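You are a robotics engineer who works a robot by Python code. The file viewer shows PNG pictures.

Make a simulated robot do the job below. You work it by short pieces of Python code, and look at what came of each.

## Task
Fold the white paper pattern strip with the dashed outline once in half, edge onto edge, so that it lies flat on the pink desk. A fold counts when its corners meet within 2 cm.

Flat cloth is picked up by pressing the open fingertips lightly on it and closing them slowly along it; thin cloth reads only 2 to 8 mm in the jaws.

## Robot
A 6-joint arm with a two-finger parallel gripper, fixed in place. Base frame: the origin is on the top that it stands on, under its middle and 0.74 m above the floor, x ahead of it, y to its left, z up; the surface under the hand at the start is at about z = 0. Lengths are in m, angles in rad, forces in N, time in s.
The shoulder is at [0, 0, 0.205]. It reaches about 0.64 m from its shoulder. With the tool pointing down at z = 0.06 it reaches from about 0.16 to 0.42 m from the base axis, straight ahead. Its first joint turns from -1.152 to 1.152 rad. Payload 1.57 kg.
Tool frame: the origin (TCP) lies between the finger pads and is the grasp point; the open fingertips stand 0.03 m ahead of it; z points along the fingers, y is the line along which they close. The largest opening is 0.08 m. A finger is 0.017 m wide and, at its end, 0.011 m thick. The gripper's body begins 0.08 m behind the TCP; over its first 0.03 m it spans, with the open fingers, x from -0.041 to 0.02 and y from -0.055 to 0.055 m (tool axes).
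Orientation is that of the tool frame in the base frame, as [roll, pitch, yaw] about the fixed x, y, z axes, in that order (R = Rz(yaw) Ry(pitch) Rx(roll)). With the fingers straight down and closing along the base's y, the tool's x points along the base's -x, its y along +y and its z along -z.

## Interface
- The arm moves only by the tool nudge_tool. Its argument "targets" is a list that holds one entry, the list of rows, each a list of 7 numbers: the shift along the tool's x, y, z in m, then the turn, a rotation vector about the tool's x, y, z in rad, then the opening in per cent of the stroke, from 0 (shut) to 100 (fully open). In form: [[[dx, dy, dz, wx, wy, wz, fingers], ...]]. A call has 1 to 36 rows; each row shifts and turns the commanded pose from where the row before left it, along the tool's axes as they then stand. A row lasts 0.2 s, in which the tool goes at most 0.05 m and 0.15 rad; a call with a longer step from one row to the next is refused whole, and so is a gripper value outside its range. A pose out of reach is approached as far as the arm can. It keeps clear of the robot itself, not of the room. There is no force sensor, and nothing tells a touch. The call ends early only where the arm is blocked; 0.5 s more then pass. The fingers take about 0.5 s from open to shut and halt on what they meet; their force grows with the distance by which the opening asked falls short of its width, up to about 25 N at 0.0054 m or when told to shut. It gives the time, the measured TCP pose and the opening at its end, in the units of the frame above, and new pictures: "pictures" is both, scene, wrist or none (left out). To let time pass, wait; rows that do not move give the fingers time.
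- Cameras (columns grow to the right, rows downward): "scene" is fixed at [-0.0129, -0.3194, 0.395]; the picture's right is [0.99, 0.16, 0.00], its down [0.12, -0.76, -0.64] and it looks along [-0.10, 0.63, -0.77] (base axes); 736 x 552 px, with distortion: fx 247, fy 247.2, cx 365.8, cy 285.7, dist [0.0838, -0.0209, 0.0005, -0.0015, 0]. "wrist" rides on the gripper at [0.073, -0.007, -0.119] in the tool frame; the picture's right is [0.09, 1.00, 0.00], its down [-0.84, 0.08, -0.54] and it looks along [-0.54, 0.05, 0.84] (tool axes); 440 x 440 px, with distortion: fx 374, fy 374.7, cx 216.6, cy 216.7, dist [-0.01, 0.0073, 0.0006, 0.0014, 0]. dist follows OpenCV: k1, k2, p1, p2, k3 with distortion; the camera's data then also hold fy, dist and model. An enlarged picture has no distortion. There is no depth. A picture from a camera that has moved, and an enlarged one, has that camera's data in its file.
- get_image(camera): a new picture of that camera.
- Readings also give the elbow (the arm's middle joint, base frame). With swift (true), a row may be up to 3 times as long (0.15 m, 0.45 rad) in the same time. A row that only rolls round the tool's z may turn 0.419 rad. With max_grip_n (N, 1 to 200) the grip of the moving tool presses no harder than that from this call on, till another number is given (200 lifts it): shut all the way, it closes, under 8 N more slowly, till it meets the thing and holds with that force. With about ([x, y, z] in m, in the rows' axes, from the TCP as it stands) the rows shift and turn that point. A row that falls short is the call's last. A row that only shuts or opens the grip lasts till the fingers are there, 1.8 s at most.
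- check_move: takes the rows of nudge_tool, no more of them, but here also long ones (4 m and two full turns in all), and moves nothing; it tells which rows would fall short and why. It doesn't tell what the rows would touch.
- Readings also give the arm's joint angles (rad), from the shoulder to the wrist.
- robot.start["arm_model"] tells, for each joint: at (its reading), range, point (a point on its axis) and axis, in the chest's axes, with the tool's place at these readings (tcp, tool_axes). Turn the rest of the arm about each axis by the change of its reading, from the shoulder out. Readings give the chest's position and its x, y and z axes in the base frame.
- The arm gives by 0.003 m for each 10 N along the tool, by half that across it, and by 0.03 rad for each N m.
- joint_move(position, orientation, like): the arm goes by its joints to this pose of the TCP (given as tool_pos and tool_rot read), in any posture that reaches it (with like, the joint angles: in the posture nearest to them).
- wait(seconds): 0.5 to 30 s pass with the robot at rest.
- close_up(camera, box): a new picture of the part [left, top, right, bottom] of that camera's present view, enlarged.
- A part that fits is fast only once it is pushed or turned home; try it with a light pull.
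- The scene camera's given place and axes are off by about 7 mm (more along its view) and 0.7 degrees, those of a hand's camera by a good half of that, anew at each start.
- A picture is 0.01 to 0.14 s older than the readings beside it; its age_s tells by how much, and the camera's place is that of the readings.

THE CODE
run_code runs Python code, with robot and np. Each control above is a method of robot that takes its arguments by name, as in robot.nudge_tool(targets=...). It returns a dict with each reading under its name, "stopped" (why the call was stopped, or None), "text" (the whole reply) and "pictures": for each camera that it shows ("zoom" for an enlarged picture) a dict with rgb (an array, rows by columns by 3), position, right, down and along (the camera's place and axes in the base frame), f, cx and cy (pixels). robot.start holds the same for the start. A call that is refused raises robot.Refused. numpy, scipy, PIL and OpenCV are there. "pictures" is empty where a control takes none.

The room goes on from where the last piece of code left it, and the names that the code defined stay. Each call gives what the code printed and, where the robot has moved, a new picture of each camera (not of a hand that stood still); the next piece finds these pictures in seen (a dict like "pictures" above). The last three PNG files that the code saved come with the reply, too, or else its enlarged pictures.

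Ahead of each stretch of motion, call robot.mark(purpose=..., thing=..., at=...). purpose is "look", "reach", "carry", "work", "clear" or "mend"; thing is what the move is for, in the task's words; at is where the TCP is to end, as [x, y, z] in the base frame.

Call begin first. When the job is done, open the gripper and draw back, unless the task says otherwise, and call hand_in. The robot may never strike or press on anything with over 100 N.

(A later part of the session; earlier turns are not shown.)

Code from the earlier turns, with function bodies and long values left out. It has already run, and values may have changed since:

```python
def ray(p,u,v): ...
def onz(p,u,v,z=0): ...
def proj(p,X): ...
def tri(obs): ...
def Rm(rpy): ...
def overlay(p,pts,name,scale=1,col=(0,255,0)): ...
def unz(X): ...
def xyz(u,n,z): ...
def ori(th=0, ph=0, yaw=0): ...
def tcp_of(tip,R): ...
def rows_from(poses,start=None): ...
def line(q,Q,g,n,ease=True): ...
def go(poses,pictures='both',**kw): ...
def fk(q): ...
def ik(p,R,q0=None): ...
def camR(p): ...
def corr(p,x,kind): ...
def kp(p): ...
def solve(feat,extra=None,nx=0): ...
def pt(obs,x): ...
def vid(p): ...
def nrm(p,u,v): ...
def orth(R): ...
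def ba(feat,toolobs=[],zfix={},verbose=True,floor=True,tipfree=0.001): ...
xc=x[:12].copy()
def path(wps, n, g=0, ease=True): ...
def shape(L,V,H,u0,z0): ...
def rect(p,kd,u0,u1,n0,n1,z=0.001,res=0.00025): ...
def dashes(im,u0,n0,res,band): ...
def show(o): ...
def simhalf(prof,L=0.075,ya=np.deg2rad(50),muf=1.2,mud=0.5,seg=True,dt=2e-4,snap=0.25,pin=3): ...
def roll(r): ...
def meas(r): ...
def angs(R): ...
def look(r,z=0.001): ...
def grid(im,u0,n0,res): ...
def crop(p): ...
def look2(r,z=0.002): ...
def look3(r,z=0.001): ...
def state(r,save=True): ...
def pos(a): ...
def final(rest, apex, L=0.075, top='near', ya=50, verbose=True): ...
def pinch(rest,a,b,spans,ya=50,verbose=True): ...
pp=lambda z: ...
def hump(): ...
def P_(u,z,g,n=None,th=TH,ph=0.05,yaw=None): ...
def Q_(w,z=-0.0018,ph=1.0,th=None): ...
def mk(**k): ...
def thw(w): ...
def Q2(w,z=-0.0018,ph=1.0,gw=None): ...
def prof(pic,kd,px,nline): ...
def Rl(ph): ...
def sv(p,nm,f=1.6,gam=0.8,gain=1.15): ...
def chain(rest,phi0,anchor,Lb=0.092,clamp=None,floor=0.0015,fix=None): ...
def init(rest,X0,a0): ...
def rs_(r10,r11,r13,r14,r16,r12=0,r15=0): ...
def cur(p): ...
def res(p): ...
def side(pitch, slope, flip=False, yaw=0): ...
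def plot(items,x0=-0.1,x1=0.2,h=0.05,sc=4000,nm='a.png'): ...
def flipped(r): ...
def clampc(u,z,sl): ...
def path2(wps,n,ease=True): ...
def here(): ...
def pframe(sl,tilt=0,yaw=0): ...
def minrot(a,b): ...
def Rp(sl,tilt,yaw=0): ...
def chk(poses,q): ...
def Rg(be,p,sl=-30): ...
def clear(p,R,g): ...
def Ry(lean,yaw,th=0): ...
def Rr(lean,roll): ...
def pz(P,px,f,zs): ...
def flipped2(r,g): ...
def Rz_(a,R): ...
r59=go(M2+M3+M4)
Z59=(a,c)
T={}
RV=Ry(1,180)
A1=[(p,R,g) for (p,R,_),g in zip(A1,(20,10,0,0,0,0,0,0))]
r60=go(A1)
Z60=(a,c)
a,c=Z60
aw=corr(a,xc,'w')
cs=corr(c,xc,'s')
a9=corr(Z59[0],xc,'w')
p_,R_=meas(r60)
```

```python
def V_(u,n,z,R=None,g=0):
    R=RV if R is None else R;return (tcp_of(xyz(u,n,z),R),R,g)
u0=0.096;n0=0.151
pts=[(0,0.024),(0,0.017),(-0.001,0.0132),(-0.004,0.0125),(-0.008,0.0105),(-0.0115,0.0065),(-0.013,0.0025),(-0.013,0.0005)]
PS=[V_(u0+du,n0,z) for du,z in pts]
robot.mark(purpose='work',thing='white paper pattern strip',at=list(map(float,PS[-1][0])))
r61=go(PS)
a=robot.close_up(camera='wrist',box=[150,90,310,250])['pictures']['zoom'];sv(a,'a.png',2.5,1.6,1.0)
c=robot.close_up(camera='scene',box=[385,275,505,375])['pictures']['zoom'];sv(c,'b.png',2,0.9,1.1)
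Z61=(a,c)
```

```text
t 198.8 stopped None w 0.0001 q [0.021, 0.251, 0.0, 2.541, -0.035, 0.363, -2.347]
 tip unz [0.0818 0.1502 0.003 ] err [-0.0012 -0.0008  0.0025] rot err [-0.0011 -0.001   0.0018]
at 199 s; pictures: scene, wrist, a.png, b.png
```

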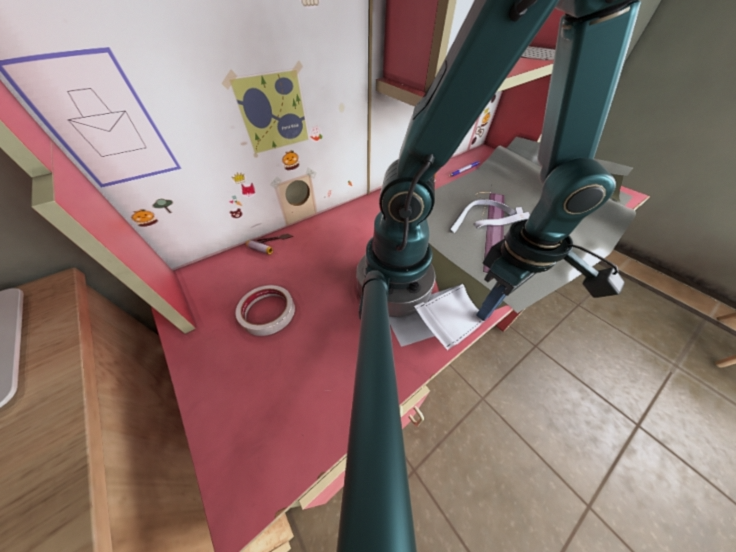

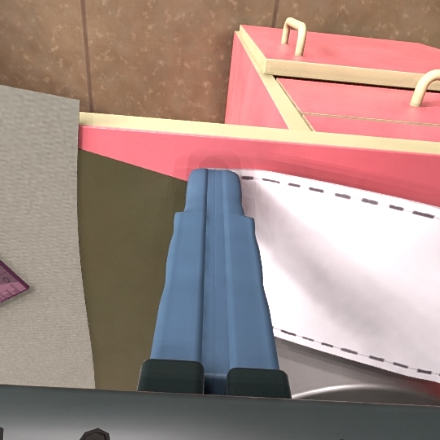

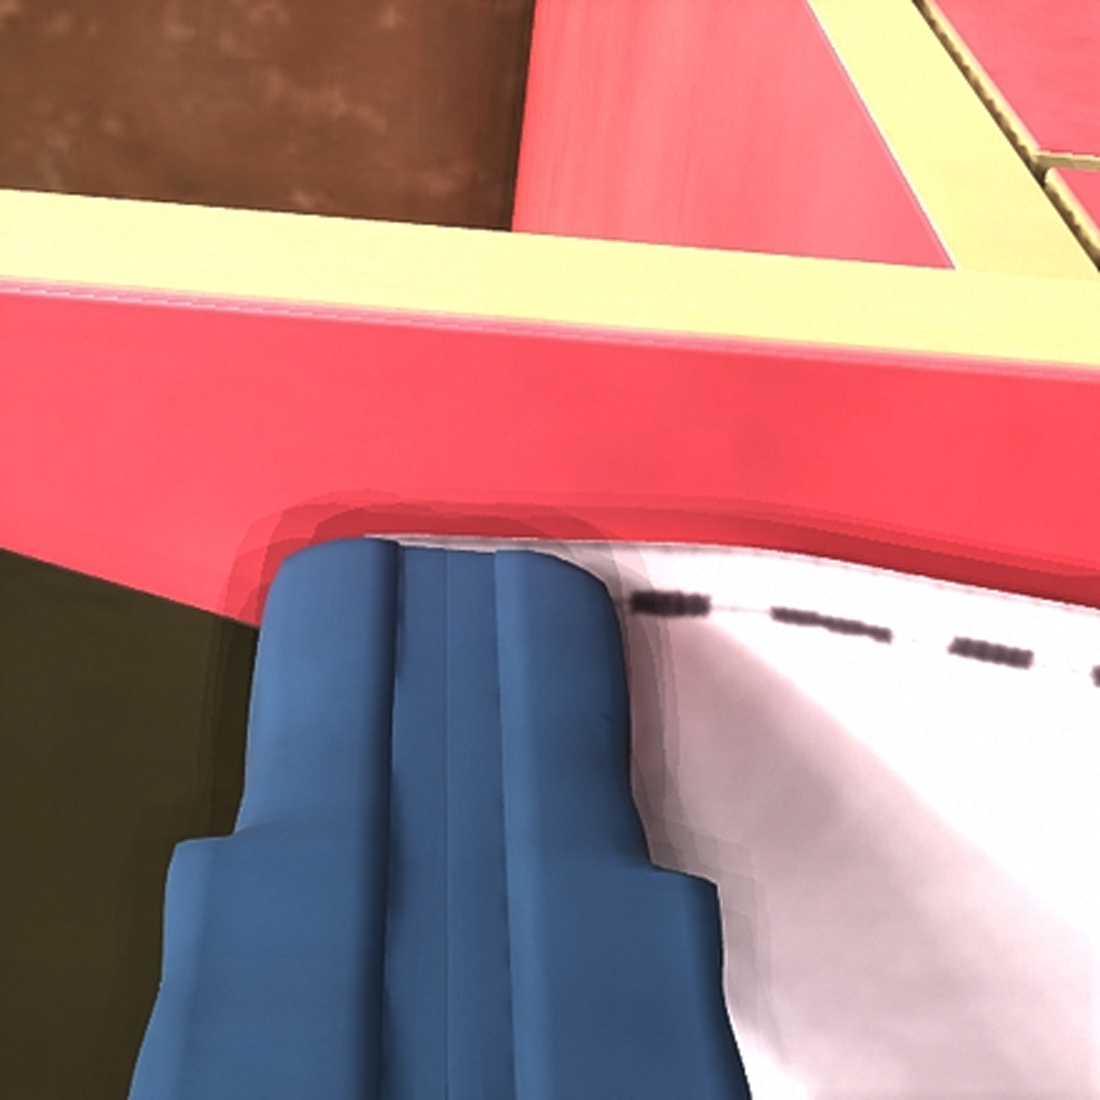

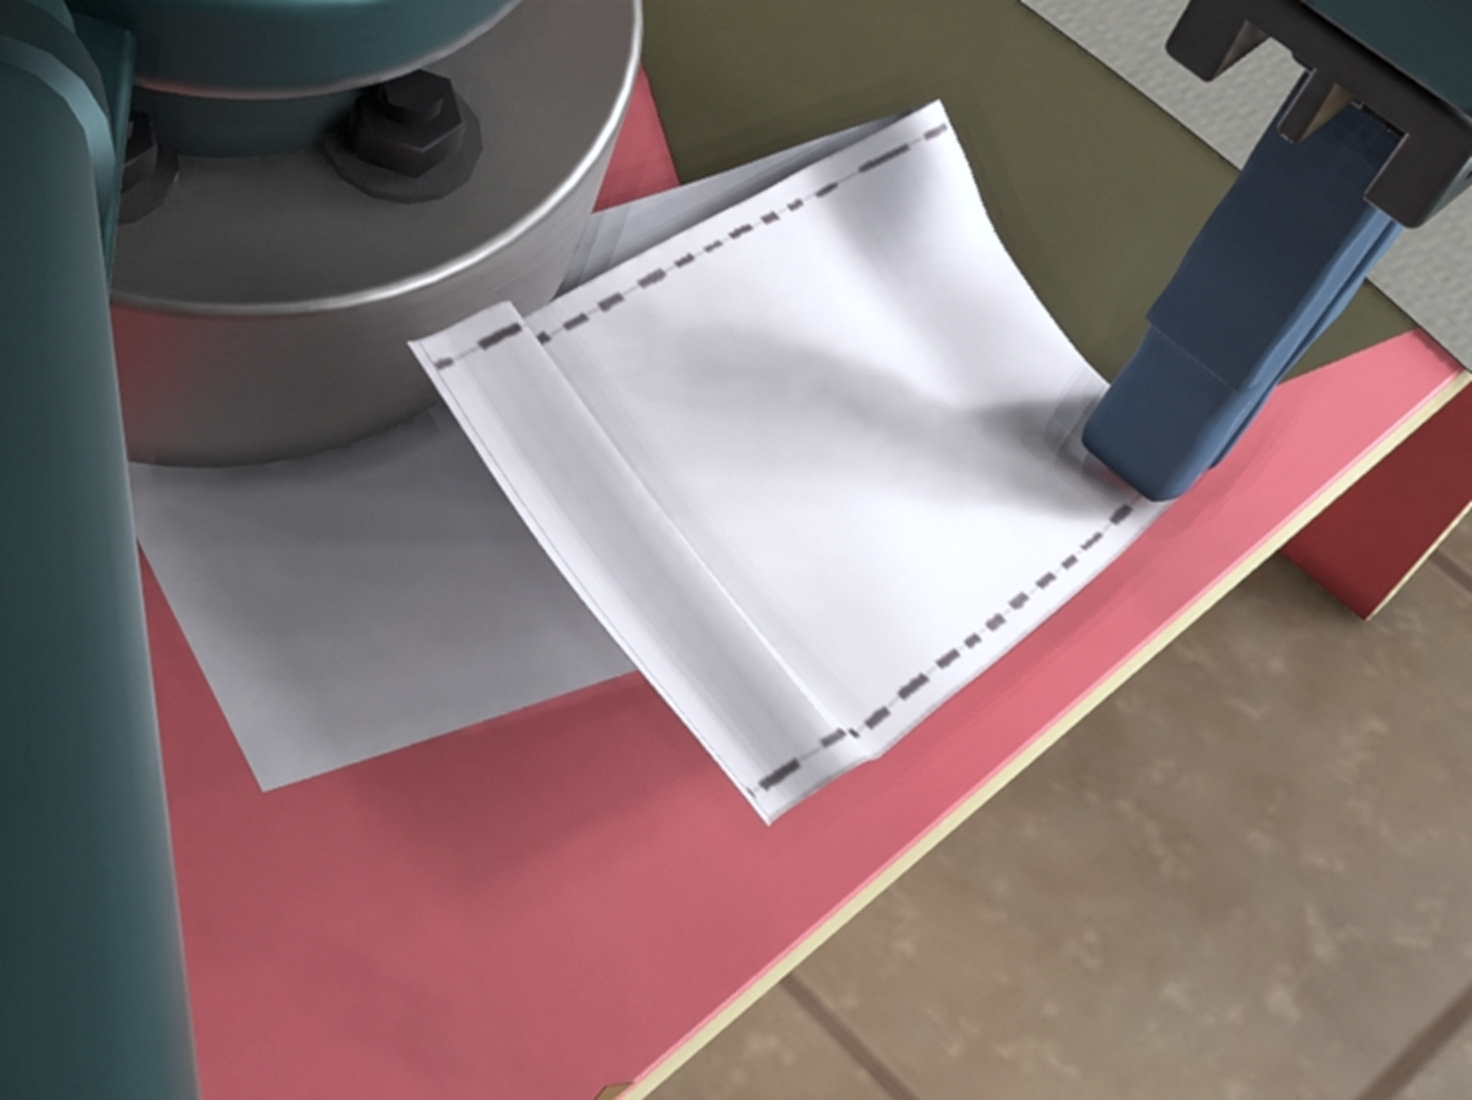

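```python
a2=robot.close_up(camera='wrist',box=[180,150,440,410])['pictures']['zoom'];sv(a2,'a.png',2.5,1.6,1.0)
a,c=Z61;aw=corr(a,xc,'w');cs=corr(c,xc,'s')
for nm,pw,ps in (('L17',(670,603),(1121,514)),('L18',(831,624),(1092,541)),('L19',(991,652),(1069,562))):
    X,e=tri([(aw,pw[0]/2.5,pw[1]/2.5),(cs,ps[0]/2,ps[1]/2)]);print(nm,unz(X).round(4),np.round(e[0]*1e3,1))
print('extreme',pz(aw,(365,536),2.5,(0.002,0.004)))
print('near +n',pz(cs,(264,792),2,(0.001,)),pz(cs,(636,670),2,(0.001,)),'near -n edge',pz(cs,(595,213),2,(0.001,0.004)),pz(cs,(135,540),2,(0.001,)))
print('far +n',pz(cs,(768,825),2,(0.05,0.06,0.07)),'far -n',pz(cs,(408,342),2,(0.05,0.06,0.07)))
print('fold -n',pz(cs,(941,100),2,(0.015,0.02,0.025)))
```

```text
L17 [0.0663 0.156  0.0019] 0.9
L18 [0.0563 0.1567 0.0045] 1.0
L19 [0.047  0.1576 0.0087] 1.0
extreme [array([0.0863, 0.1581, 0.002 ]), array([0.0864, 0.1591, 0.004 ])]
near +n [array([-0.0795,  0.1089,  0.001 ])] [array([-0.0186,  0.1286,  0.001 ])] near -n edge [array([0.0423, 0.0615, 0.001 ]), array([0.0402, 0.0627, 0.004 ])] [array([-0.0668,  0.0634,  0.001 ])]
far +n [array([-0.049 ,  0.1664,  0.05  ]), array([-0.0545,  0.1679,  0.06  ]), array([-0.0601,  0.1694,  0.07  ])] far -n [array([-0.0333,  0.0814,  0.05  ]), array([-0.0393,  0.0854,  0.06  ]), array([-0.0453,  0.0895,  0.07  ])]
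fold -n [array([0.1002, 0.0864, 0.015 ]), array([0.0957, 0.0881, 0.02  ]), array([0.0912, 0.0899, 0.025 ])]
at 199 s; pictures: a.png
```

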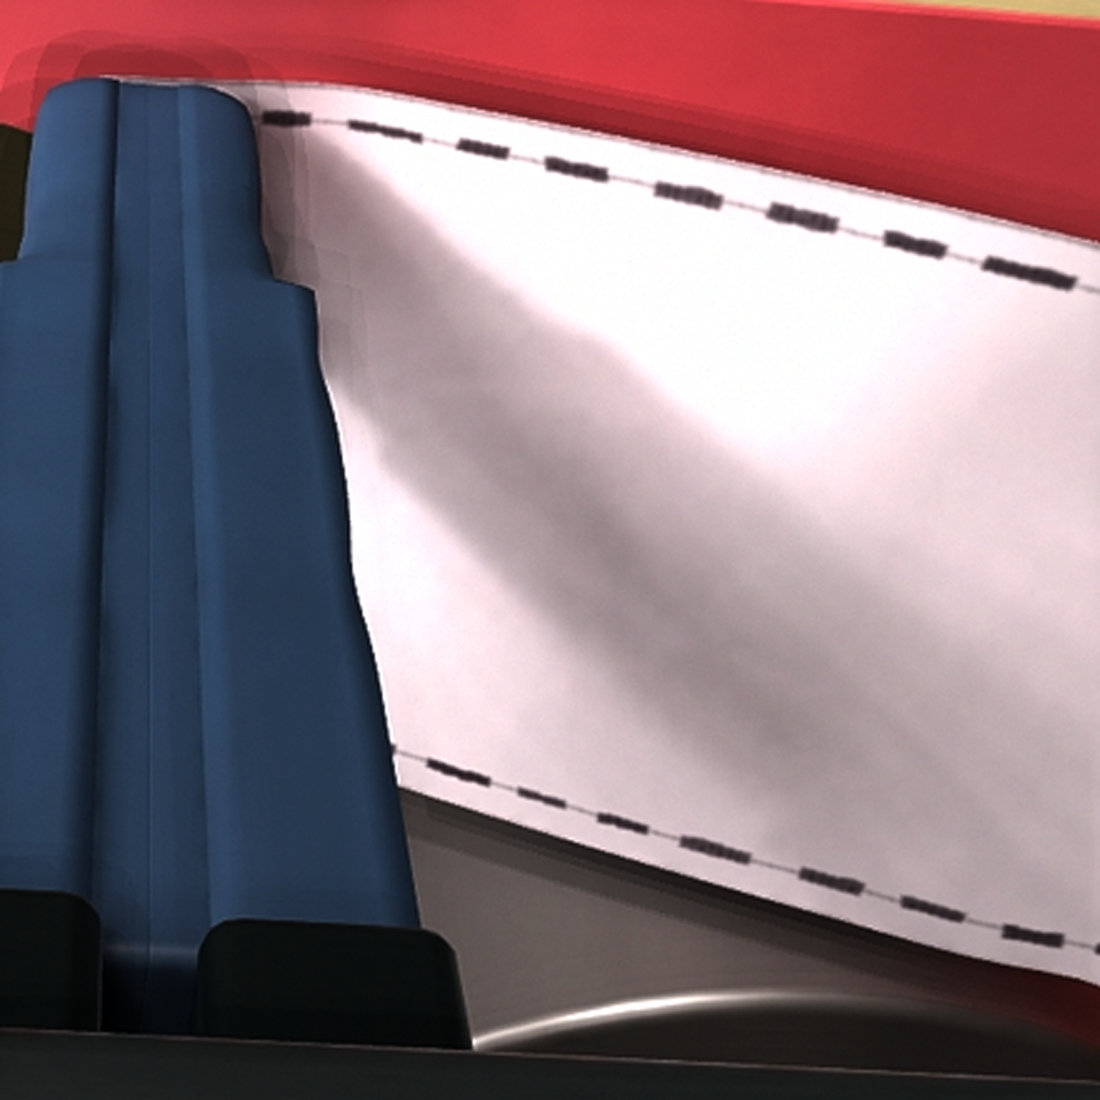

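```python
LU=[V_(0.083,0.151,0.006),V_(0.085,0.151,0.016),V_(0.09,0.15,0.03),V_(0.098,0.148,0.045)]
robot.mark(purpose='clear',thing='white paper pattern strip',at=list(map(float,LU[-1][0])))
r62=go(LU)
robot.wait(seconds=1.0)
a=robot.close_up(camera='wrist',box=[170,80,440,350])['pictures']['zoom'];sv(a,'a.png',2.5,1.6,1.0)
c=robot.close_up(camera='scene',box=[385,275,505,375])['pictures']['zoom'];sv(c,'b.png',2,0.9,1.1)
Z62=(a,c)
```

```text
t 200.8 stopped None w 0.0001 q [-0.056, 0.066, 0.0, 2.431, -0.021, 0.656, -2.286]
 tip unz [0.0975 0.1463 0.0459] err [-0.0004 -0.0017  0.0009] rot err [-0.0011  0.001   0.0019]
at 202 s; pictures: scene, wrist, a.png, b.png
```

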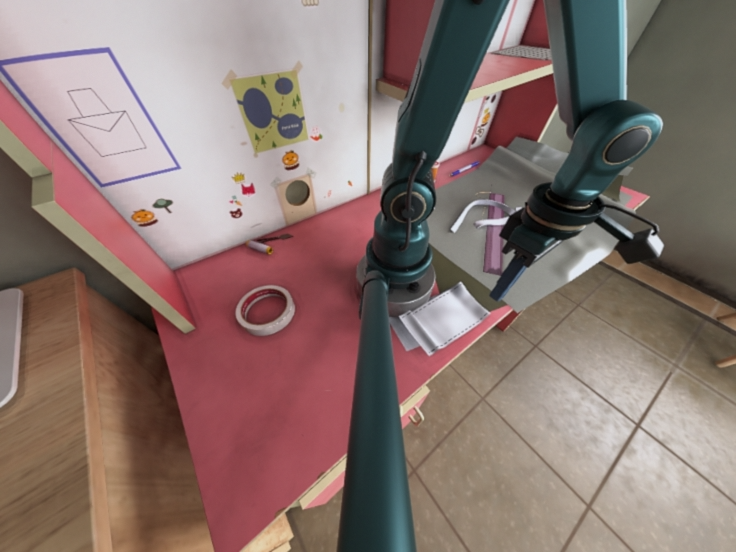

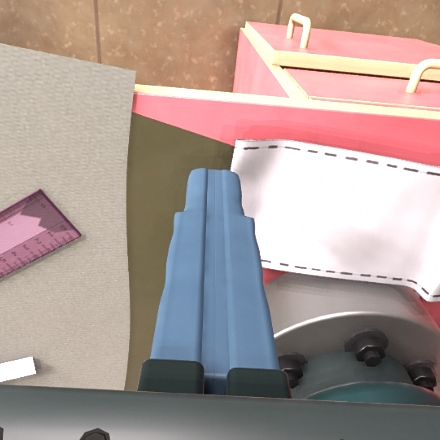

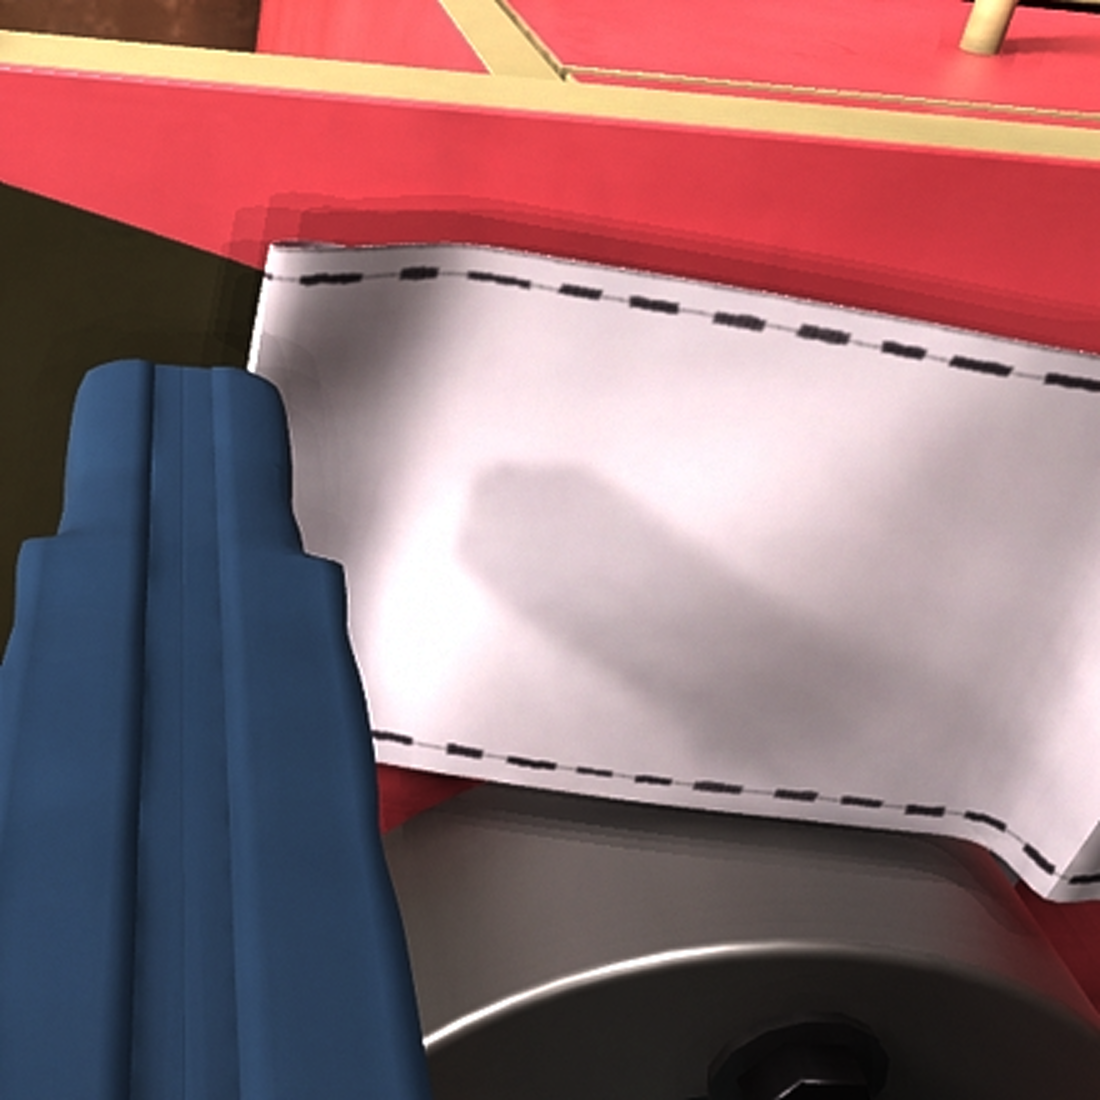

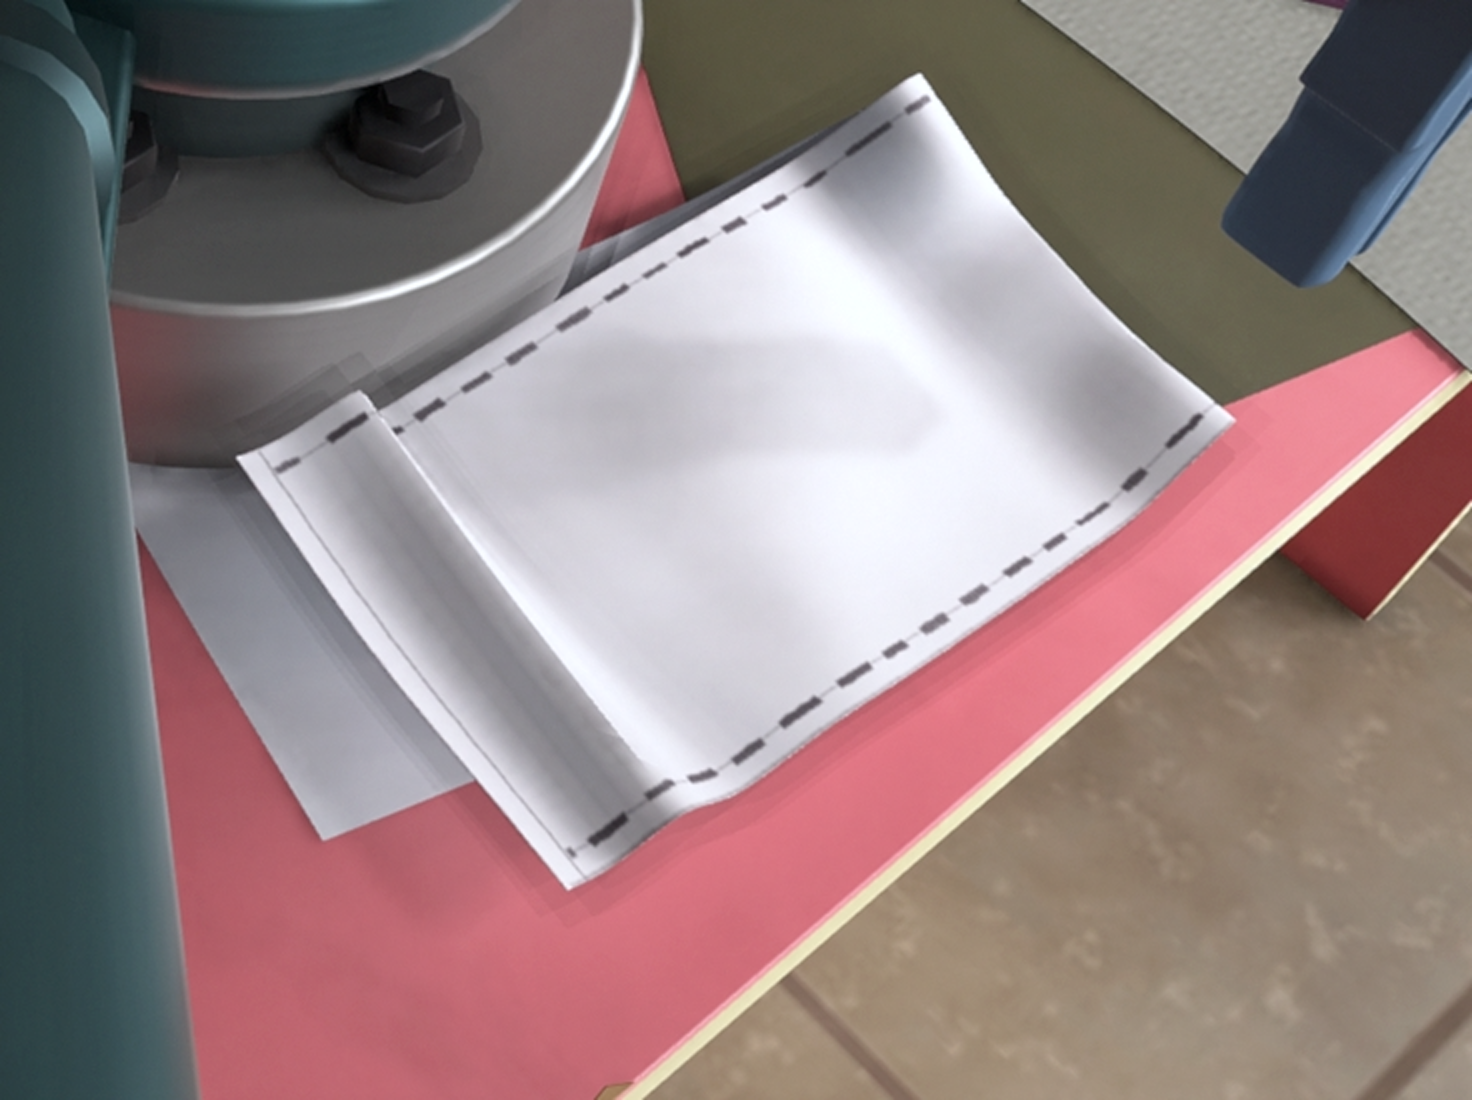

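```python
from PIL import Image
a=robot.get_image(camera='scene')['pictures']['scene']
b=robot.get_image(camera='wrist')['pictures']['wrist']
c=robot.close_up(camera='scene',box=[385,275,505,375])['pictures']['zoom']
Image.fromarray(a['rgb']).save('a.png')
Image.fromarray(b['rgb']).resize((880,880),Image.LANCZOS).save('b.png')
Image.fromarray(c['rgb']).resize((c['rgb'].shape[1]*2,c['rgb'].shape[0]*2),Image.LANCZOS).save('c.png')
print(c['rgb'].shape)
```

```text
(550, 736, 3)
at 202 s; pictures: a.png, b.png, c.png
```

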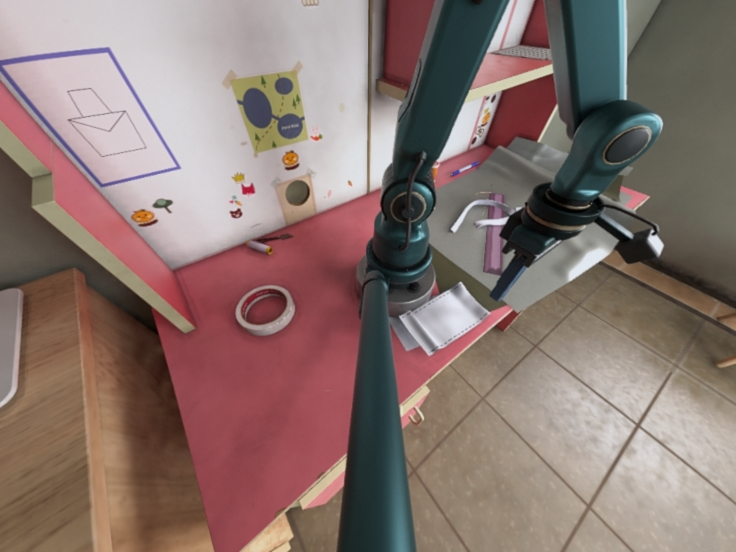

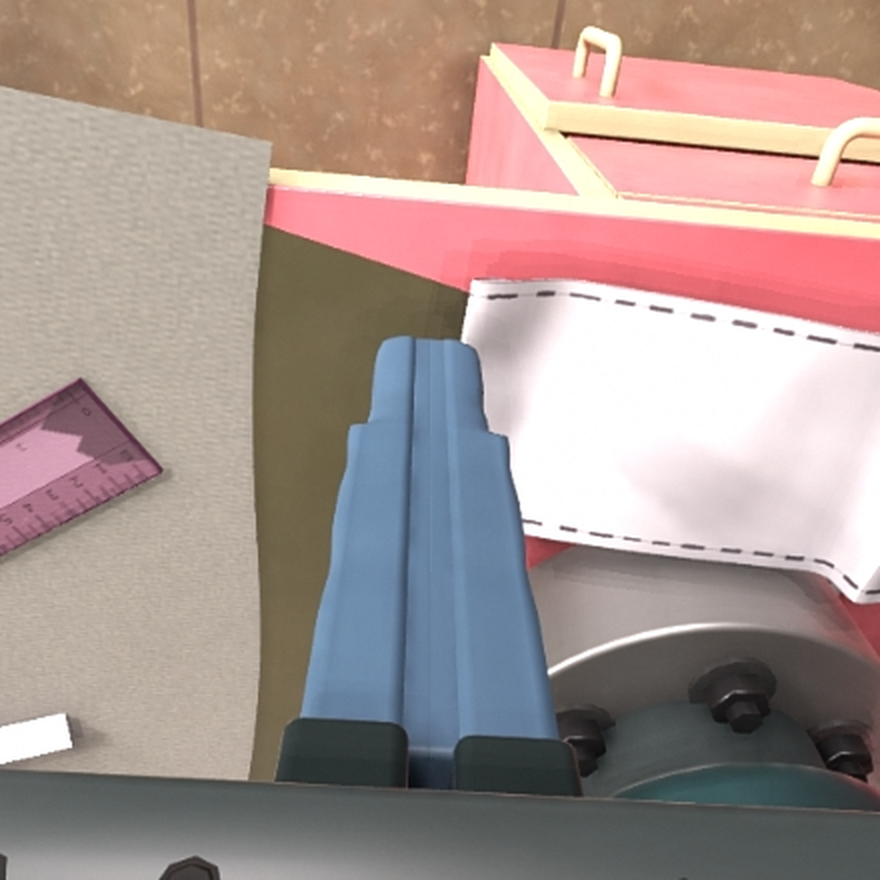

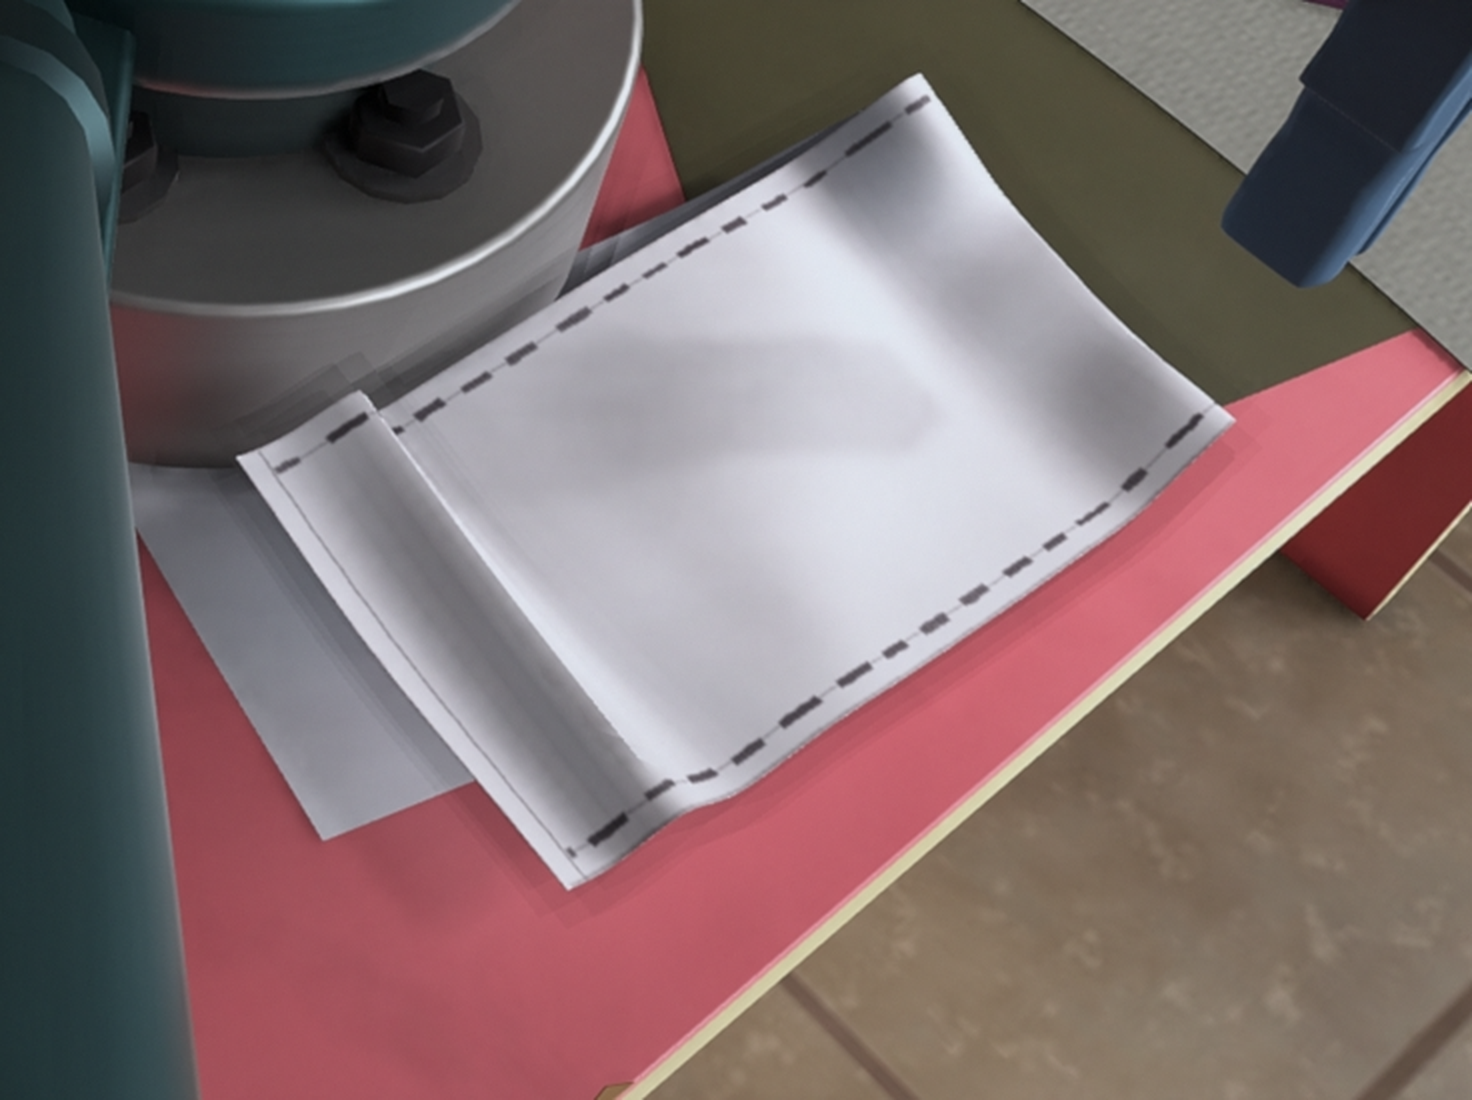

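```python
w1=robot.close_up(camera='wrist',box=[210,110,440,340])['pictures']['zoom']
sv(w1,'a.png',f=2.4,gam=1.8,gain=1.0)
print(w1['rgb'].shape)
Sc=corr(c,xc,'s')
for nm,px in dict(nearP=(324,840),farP=(568,890),farM=(237,457),foldP=(1235,420),foldM=(920,73),waveM=(360,392)).items():
    print(nm,pz(Sc,px,2,[0.001,0.01,0.02,0.03]))
```

```text
(440, 440, 3)
nearP [array([-0.0775,  0.1202,  0.001 ]), array([-0.0812,  0.1224,  0.01  ]), array([-0.0854,  0.125 ,  0.02  ]), array([-0.0895,  0.1275,  0.03  ])]
farP [array([-0.0537,  0.1479,  0.001 ]), array([-0.0579,  0.1495,  0.01  ]), array([-0.0627,  0.1513,  0.02  ]), array([-0.0674,  0.1532,  0.03  ])]
farM [array([-0.0429,  0.0615,  0.001 ]), array([-0.0474,  0.0651,  0.01  ]), array([-0.0524,  0.0691,  0.02  ]), array([-0.0574,  0.0731,  0.03  ])]
foldP [array([0.097 , 0.1567, 0.001 ]), array([0.0893, 0.1582, 0.01  ]), array([0.0807, 0.1598, 0.02  ]), array([0.0721, 0.1614, 0.03  ])]
foldM [array([0.1148, 0.0748, 0.001 ]), array([0.1066, 0.0782, 0.01  ]), array([0.0976, 0.0818, 0.02  ]), array([0.0886, 0.0855, 0.03  ])]
waveM [array([-0.0175,  0.0643,  0.001 ]), array([-0.0226,  0.0678,  0.01  ]), array([-0.0283,  0.0718,  0.02  ]), array([-0.0339,  0.0757,  0.03  ])]
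at 202 s; pictures: a.png
```

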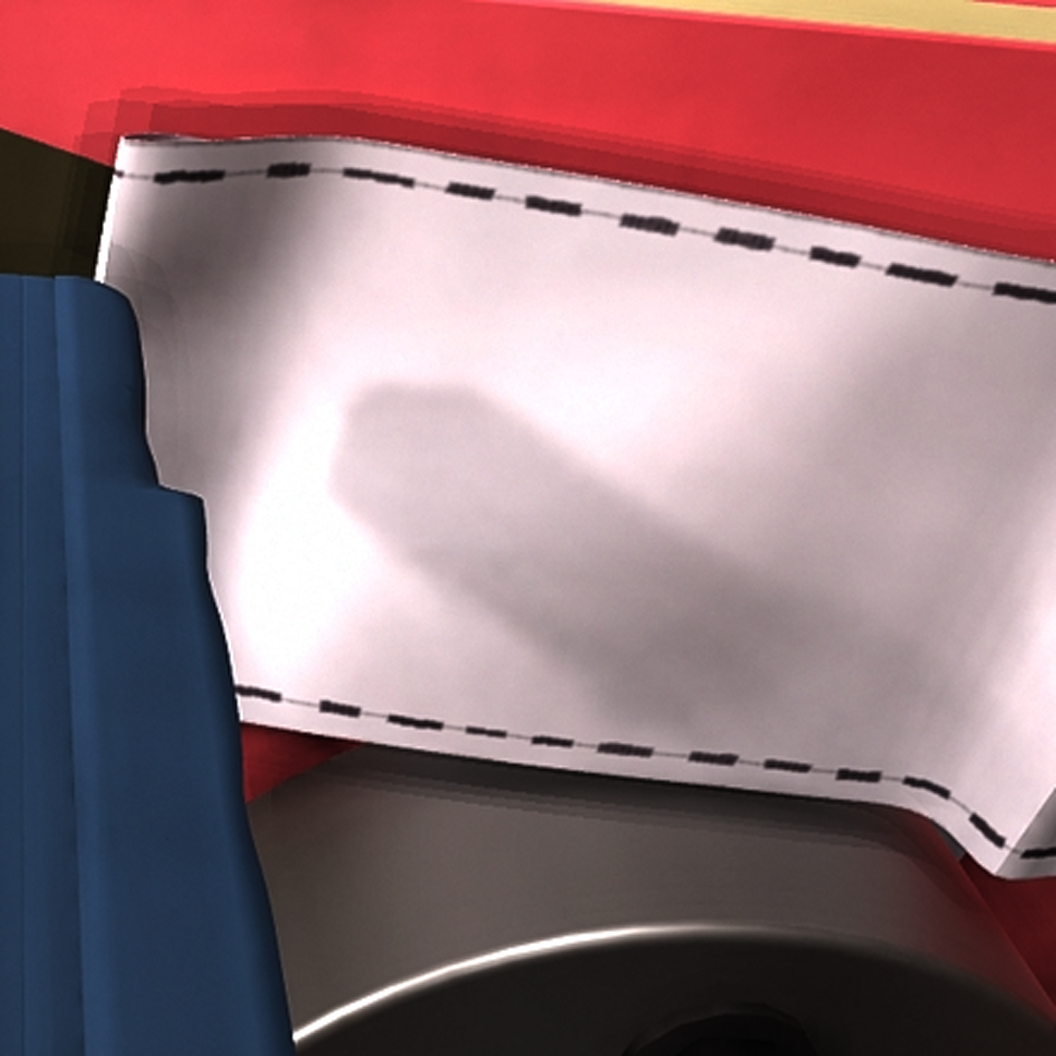

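```python
Wc=corr(w1,xc,'w')
for nm,ps,pw in [('foldP',(1235,420),(120,139)),('waveM',(360,392),(1003,877))]:
    X,e=tri([(Sc,ps[0]/2,ps[1]/2),(Wc,pw[0]/2.4,pw[1]/2.4)]);print(nm,unz(X).round(4),np.round(e,4))
for px in [(240,720),(600,775),(900,803),(370,138),(700,190),(1050,262)]:
    print(px,pz(Wc,px,2.4,[0.001,0.01,0.02]))
for px in [(820,140),(560,298),(400,402),(1140,515),(900,680),(735,795)]:
    print(px,pz(Sc,px,2,[0.001,0.01,0.02]))
```

```text
foldP [0.0858 0.1578 0.0148] [0.0012 0.0012]
waveM [-0.037   0.077   0.0368] [0.0014 0.0014]
(240, 720) [array([0.0563, 0.0643, 0.001 ]), array([0.0586, 0.0717, 0.01  ]), array([0.0611, 0.0799, 0.02  ])]
(600, 775) [array([0.0004, 0.0577, 0.001 ]), array([0.0053, 0.0654, 0.01  ]), array([0.0107, 0.074 , 0.02  ])]
(900, 803) [array([-0.0474,  0.0555,  0.001 ]), array([-0.0403,  0.0634,  0.01  ]), array([-0.0324,  0.0721,  0.02  ])]
(370, 138) [array([0.0549, 0.1541, 0.001 ]), array([0.0573, 0.1573, 0.01  ]), array([0.0599, 0.1609, 0.02  ])]
(700, 190) [array([0.0136, 0.1509, 0.001 ]), array([0.0179, 0.1543, 0.01  ]), array([0.0226, 0.1581, 0.02  ])]
(1050, 262) [array([-0.0332,  0.1452,  0.001 ]), array([-0.0267,  0.1488,  0.01  ]), array([-0.0195,  0.1529,  0.02  ])]
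(820, 140) [array([0.0875, 0.0744, 0.001 ]), array([0.08  , 0.0777, 0.01  ]), array([0.0717, 0.0814, 0.02  ])]
(560, 298) [array([0.0239, 0.0708, 0.001 ]), array([0.0178, 0.0742, 0.01  ]), array([0.0111, 0.078 , 0.02  ])]
(400, 402) [array([-0.0135,  0.0698,  0.001 ]), array([-0.0187,  0.0732,  0.01  ]), array([-0.0244,  0.077 ,  0.02  ])]
(1140, 515) [array([0.0688, 0.1587, 0.001 ]), array([0.0617, 0.1601, 0.01  ]), array([0.0539, 0.1616, 0.02  ])]
(900, 680) [array([0.0135, 0.1548, 0.001 ]), array([0.0077, 0.1563, 0.01  ]), array([0.0012, 0.1579, 0.02  ])]
(735, 795) [array([-0.0221,  0.1524,  0.001 ]), array([-0.0271,  0.154 ,  0.01  ]), array([-0.0326,  0.1557,  0.02  ])]
at 202 s; pictures: none, as the robot has not moved
```

```python
RG=Rz_(-6,Ry(57,180))
print(unz(RG.T))
wps=[here(),(xyz(0.115,0.134,0.044),Rz_(-3,Ry(28,180)),18),(xyz(0.122,0.123,0.034),RG,31)]
P=path2(wps,10)
P=[(p,R,g) for (p,R,_),g in zip(P,[0,6,12,18,24,31,31,31,31,31])]
print(robot.check_move(targets=[rows_from(P)])['text'])
```

```text
[[-0.1045  0.9945  0.    ]
 [-0.5417 -0.0569  0.8387]
 [-0.8341 -0.0877 -0.5446]]
every row is in reach
at 202 s; pictures: scene, wrist
```

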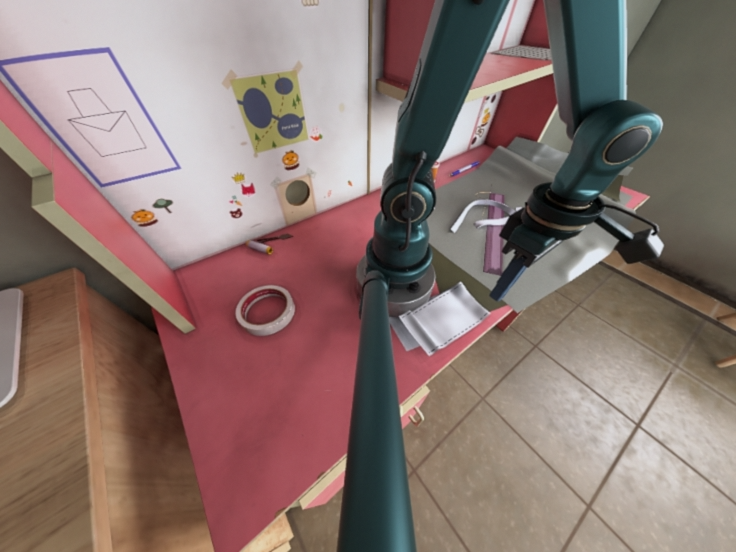

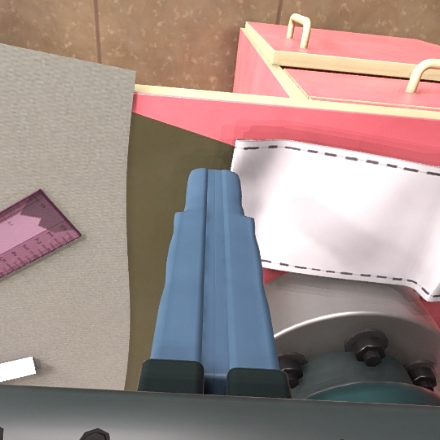

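```python
robot.mark(purpose='mend',thing='white paper pattern strip (re-grip the fold to true it up)',at=[float(x) for x in P[-1][0]])
r63=go(P)
w2=robot.close_up(camera='wrist',box=[130,70,310,250])['pictures']['zoom']
sv(w2,'a.png',f=2.4,gam=1.5,gain=1.0)
```

```text
t 204.4 stopped None w 0.0247 q [-0.489, 1.035, 0.0, 1.428, -0.168, 1.662, -1.696]
 tip unz [0.1204 0.1223 0.0346] err [-0.0016 -0.0008  0.0007] rot err [ 0.0012  0.003  -0.0007]
at 204 s; pictures: scene, wrist, a.png
```

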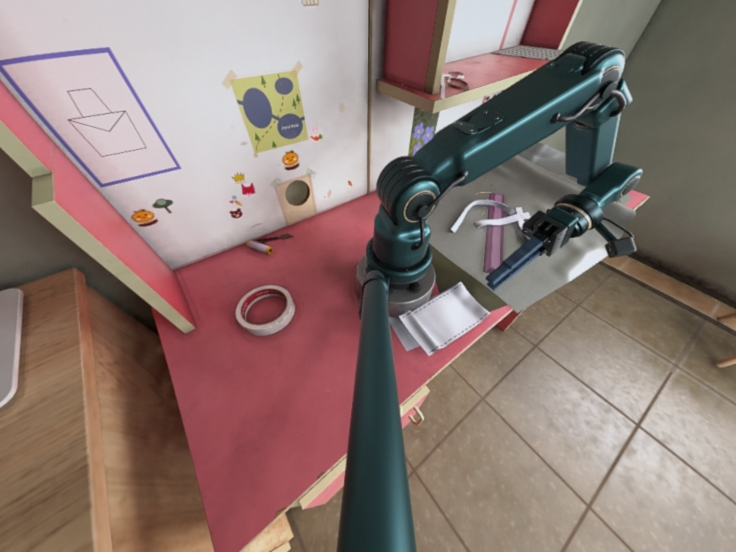

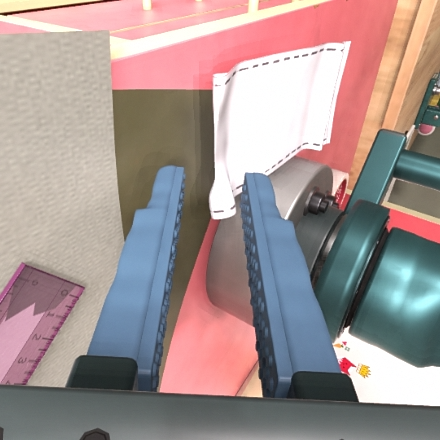

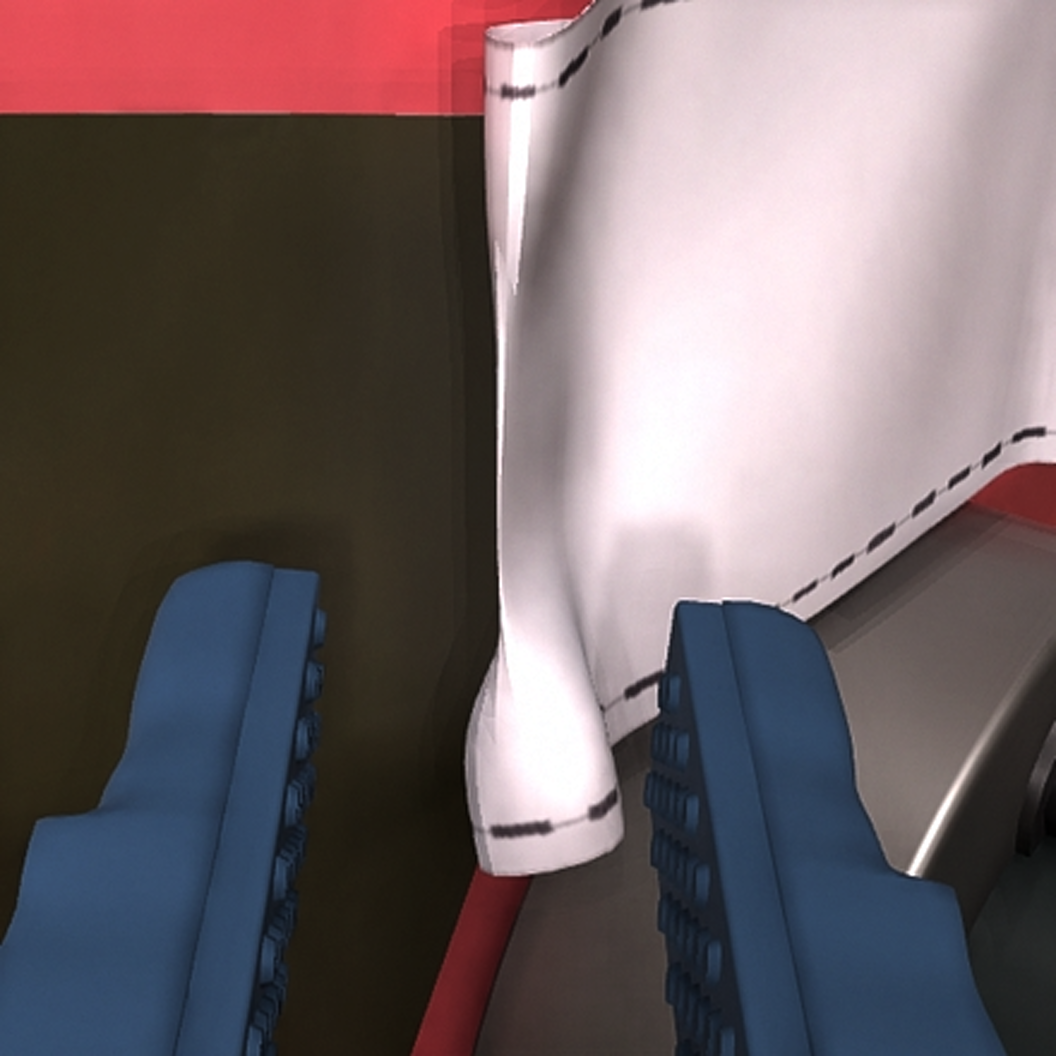

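```python
w3=robot.close_up(camera='wrist',box=[190,60,260,130])['pictures']['zoom']
w4=robot.close_up(camera='wrist',box=[190,160,260,230])['pictures']['zoom']
w5=robot.close_up(camera='wrist',box=[190,30,370,230])['pictures']['zoom']
sv(w3,'a.png',f=2.2,gam=2.0,gain=1.0);sv(w4,'b.png',f=2.2,gam=2.5,gain=1.0);sv(w5,'c.png',f=2.4,gam=2.0,gain=1.0)
```

```text
at 204 s; pictures: a.png, b.png, c.png
```

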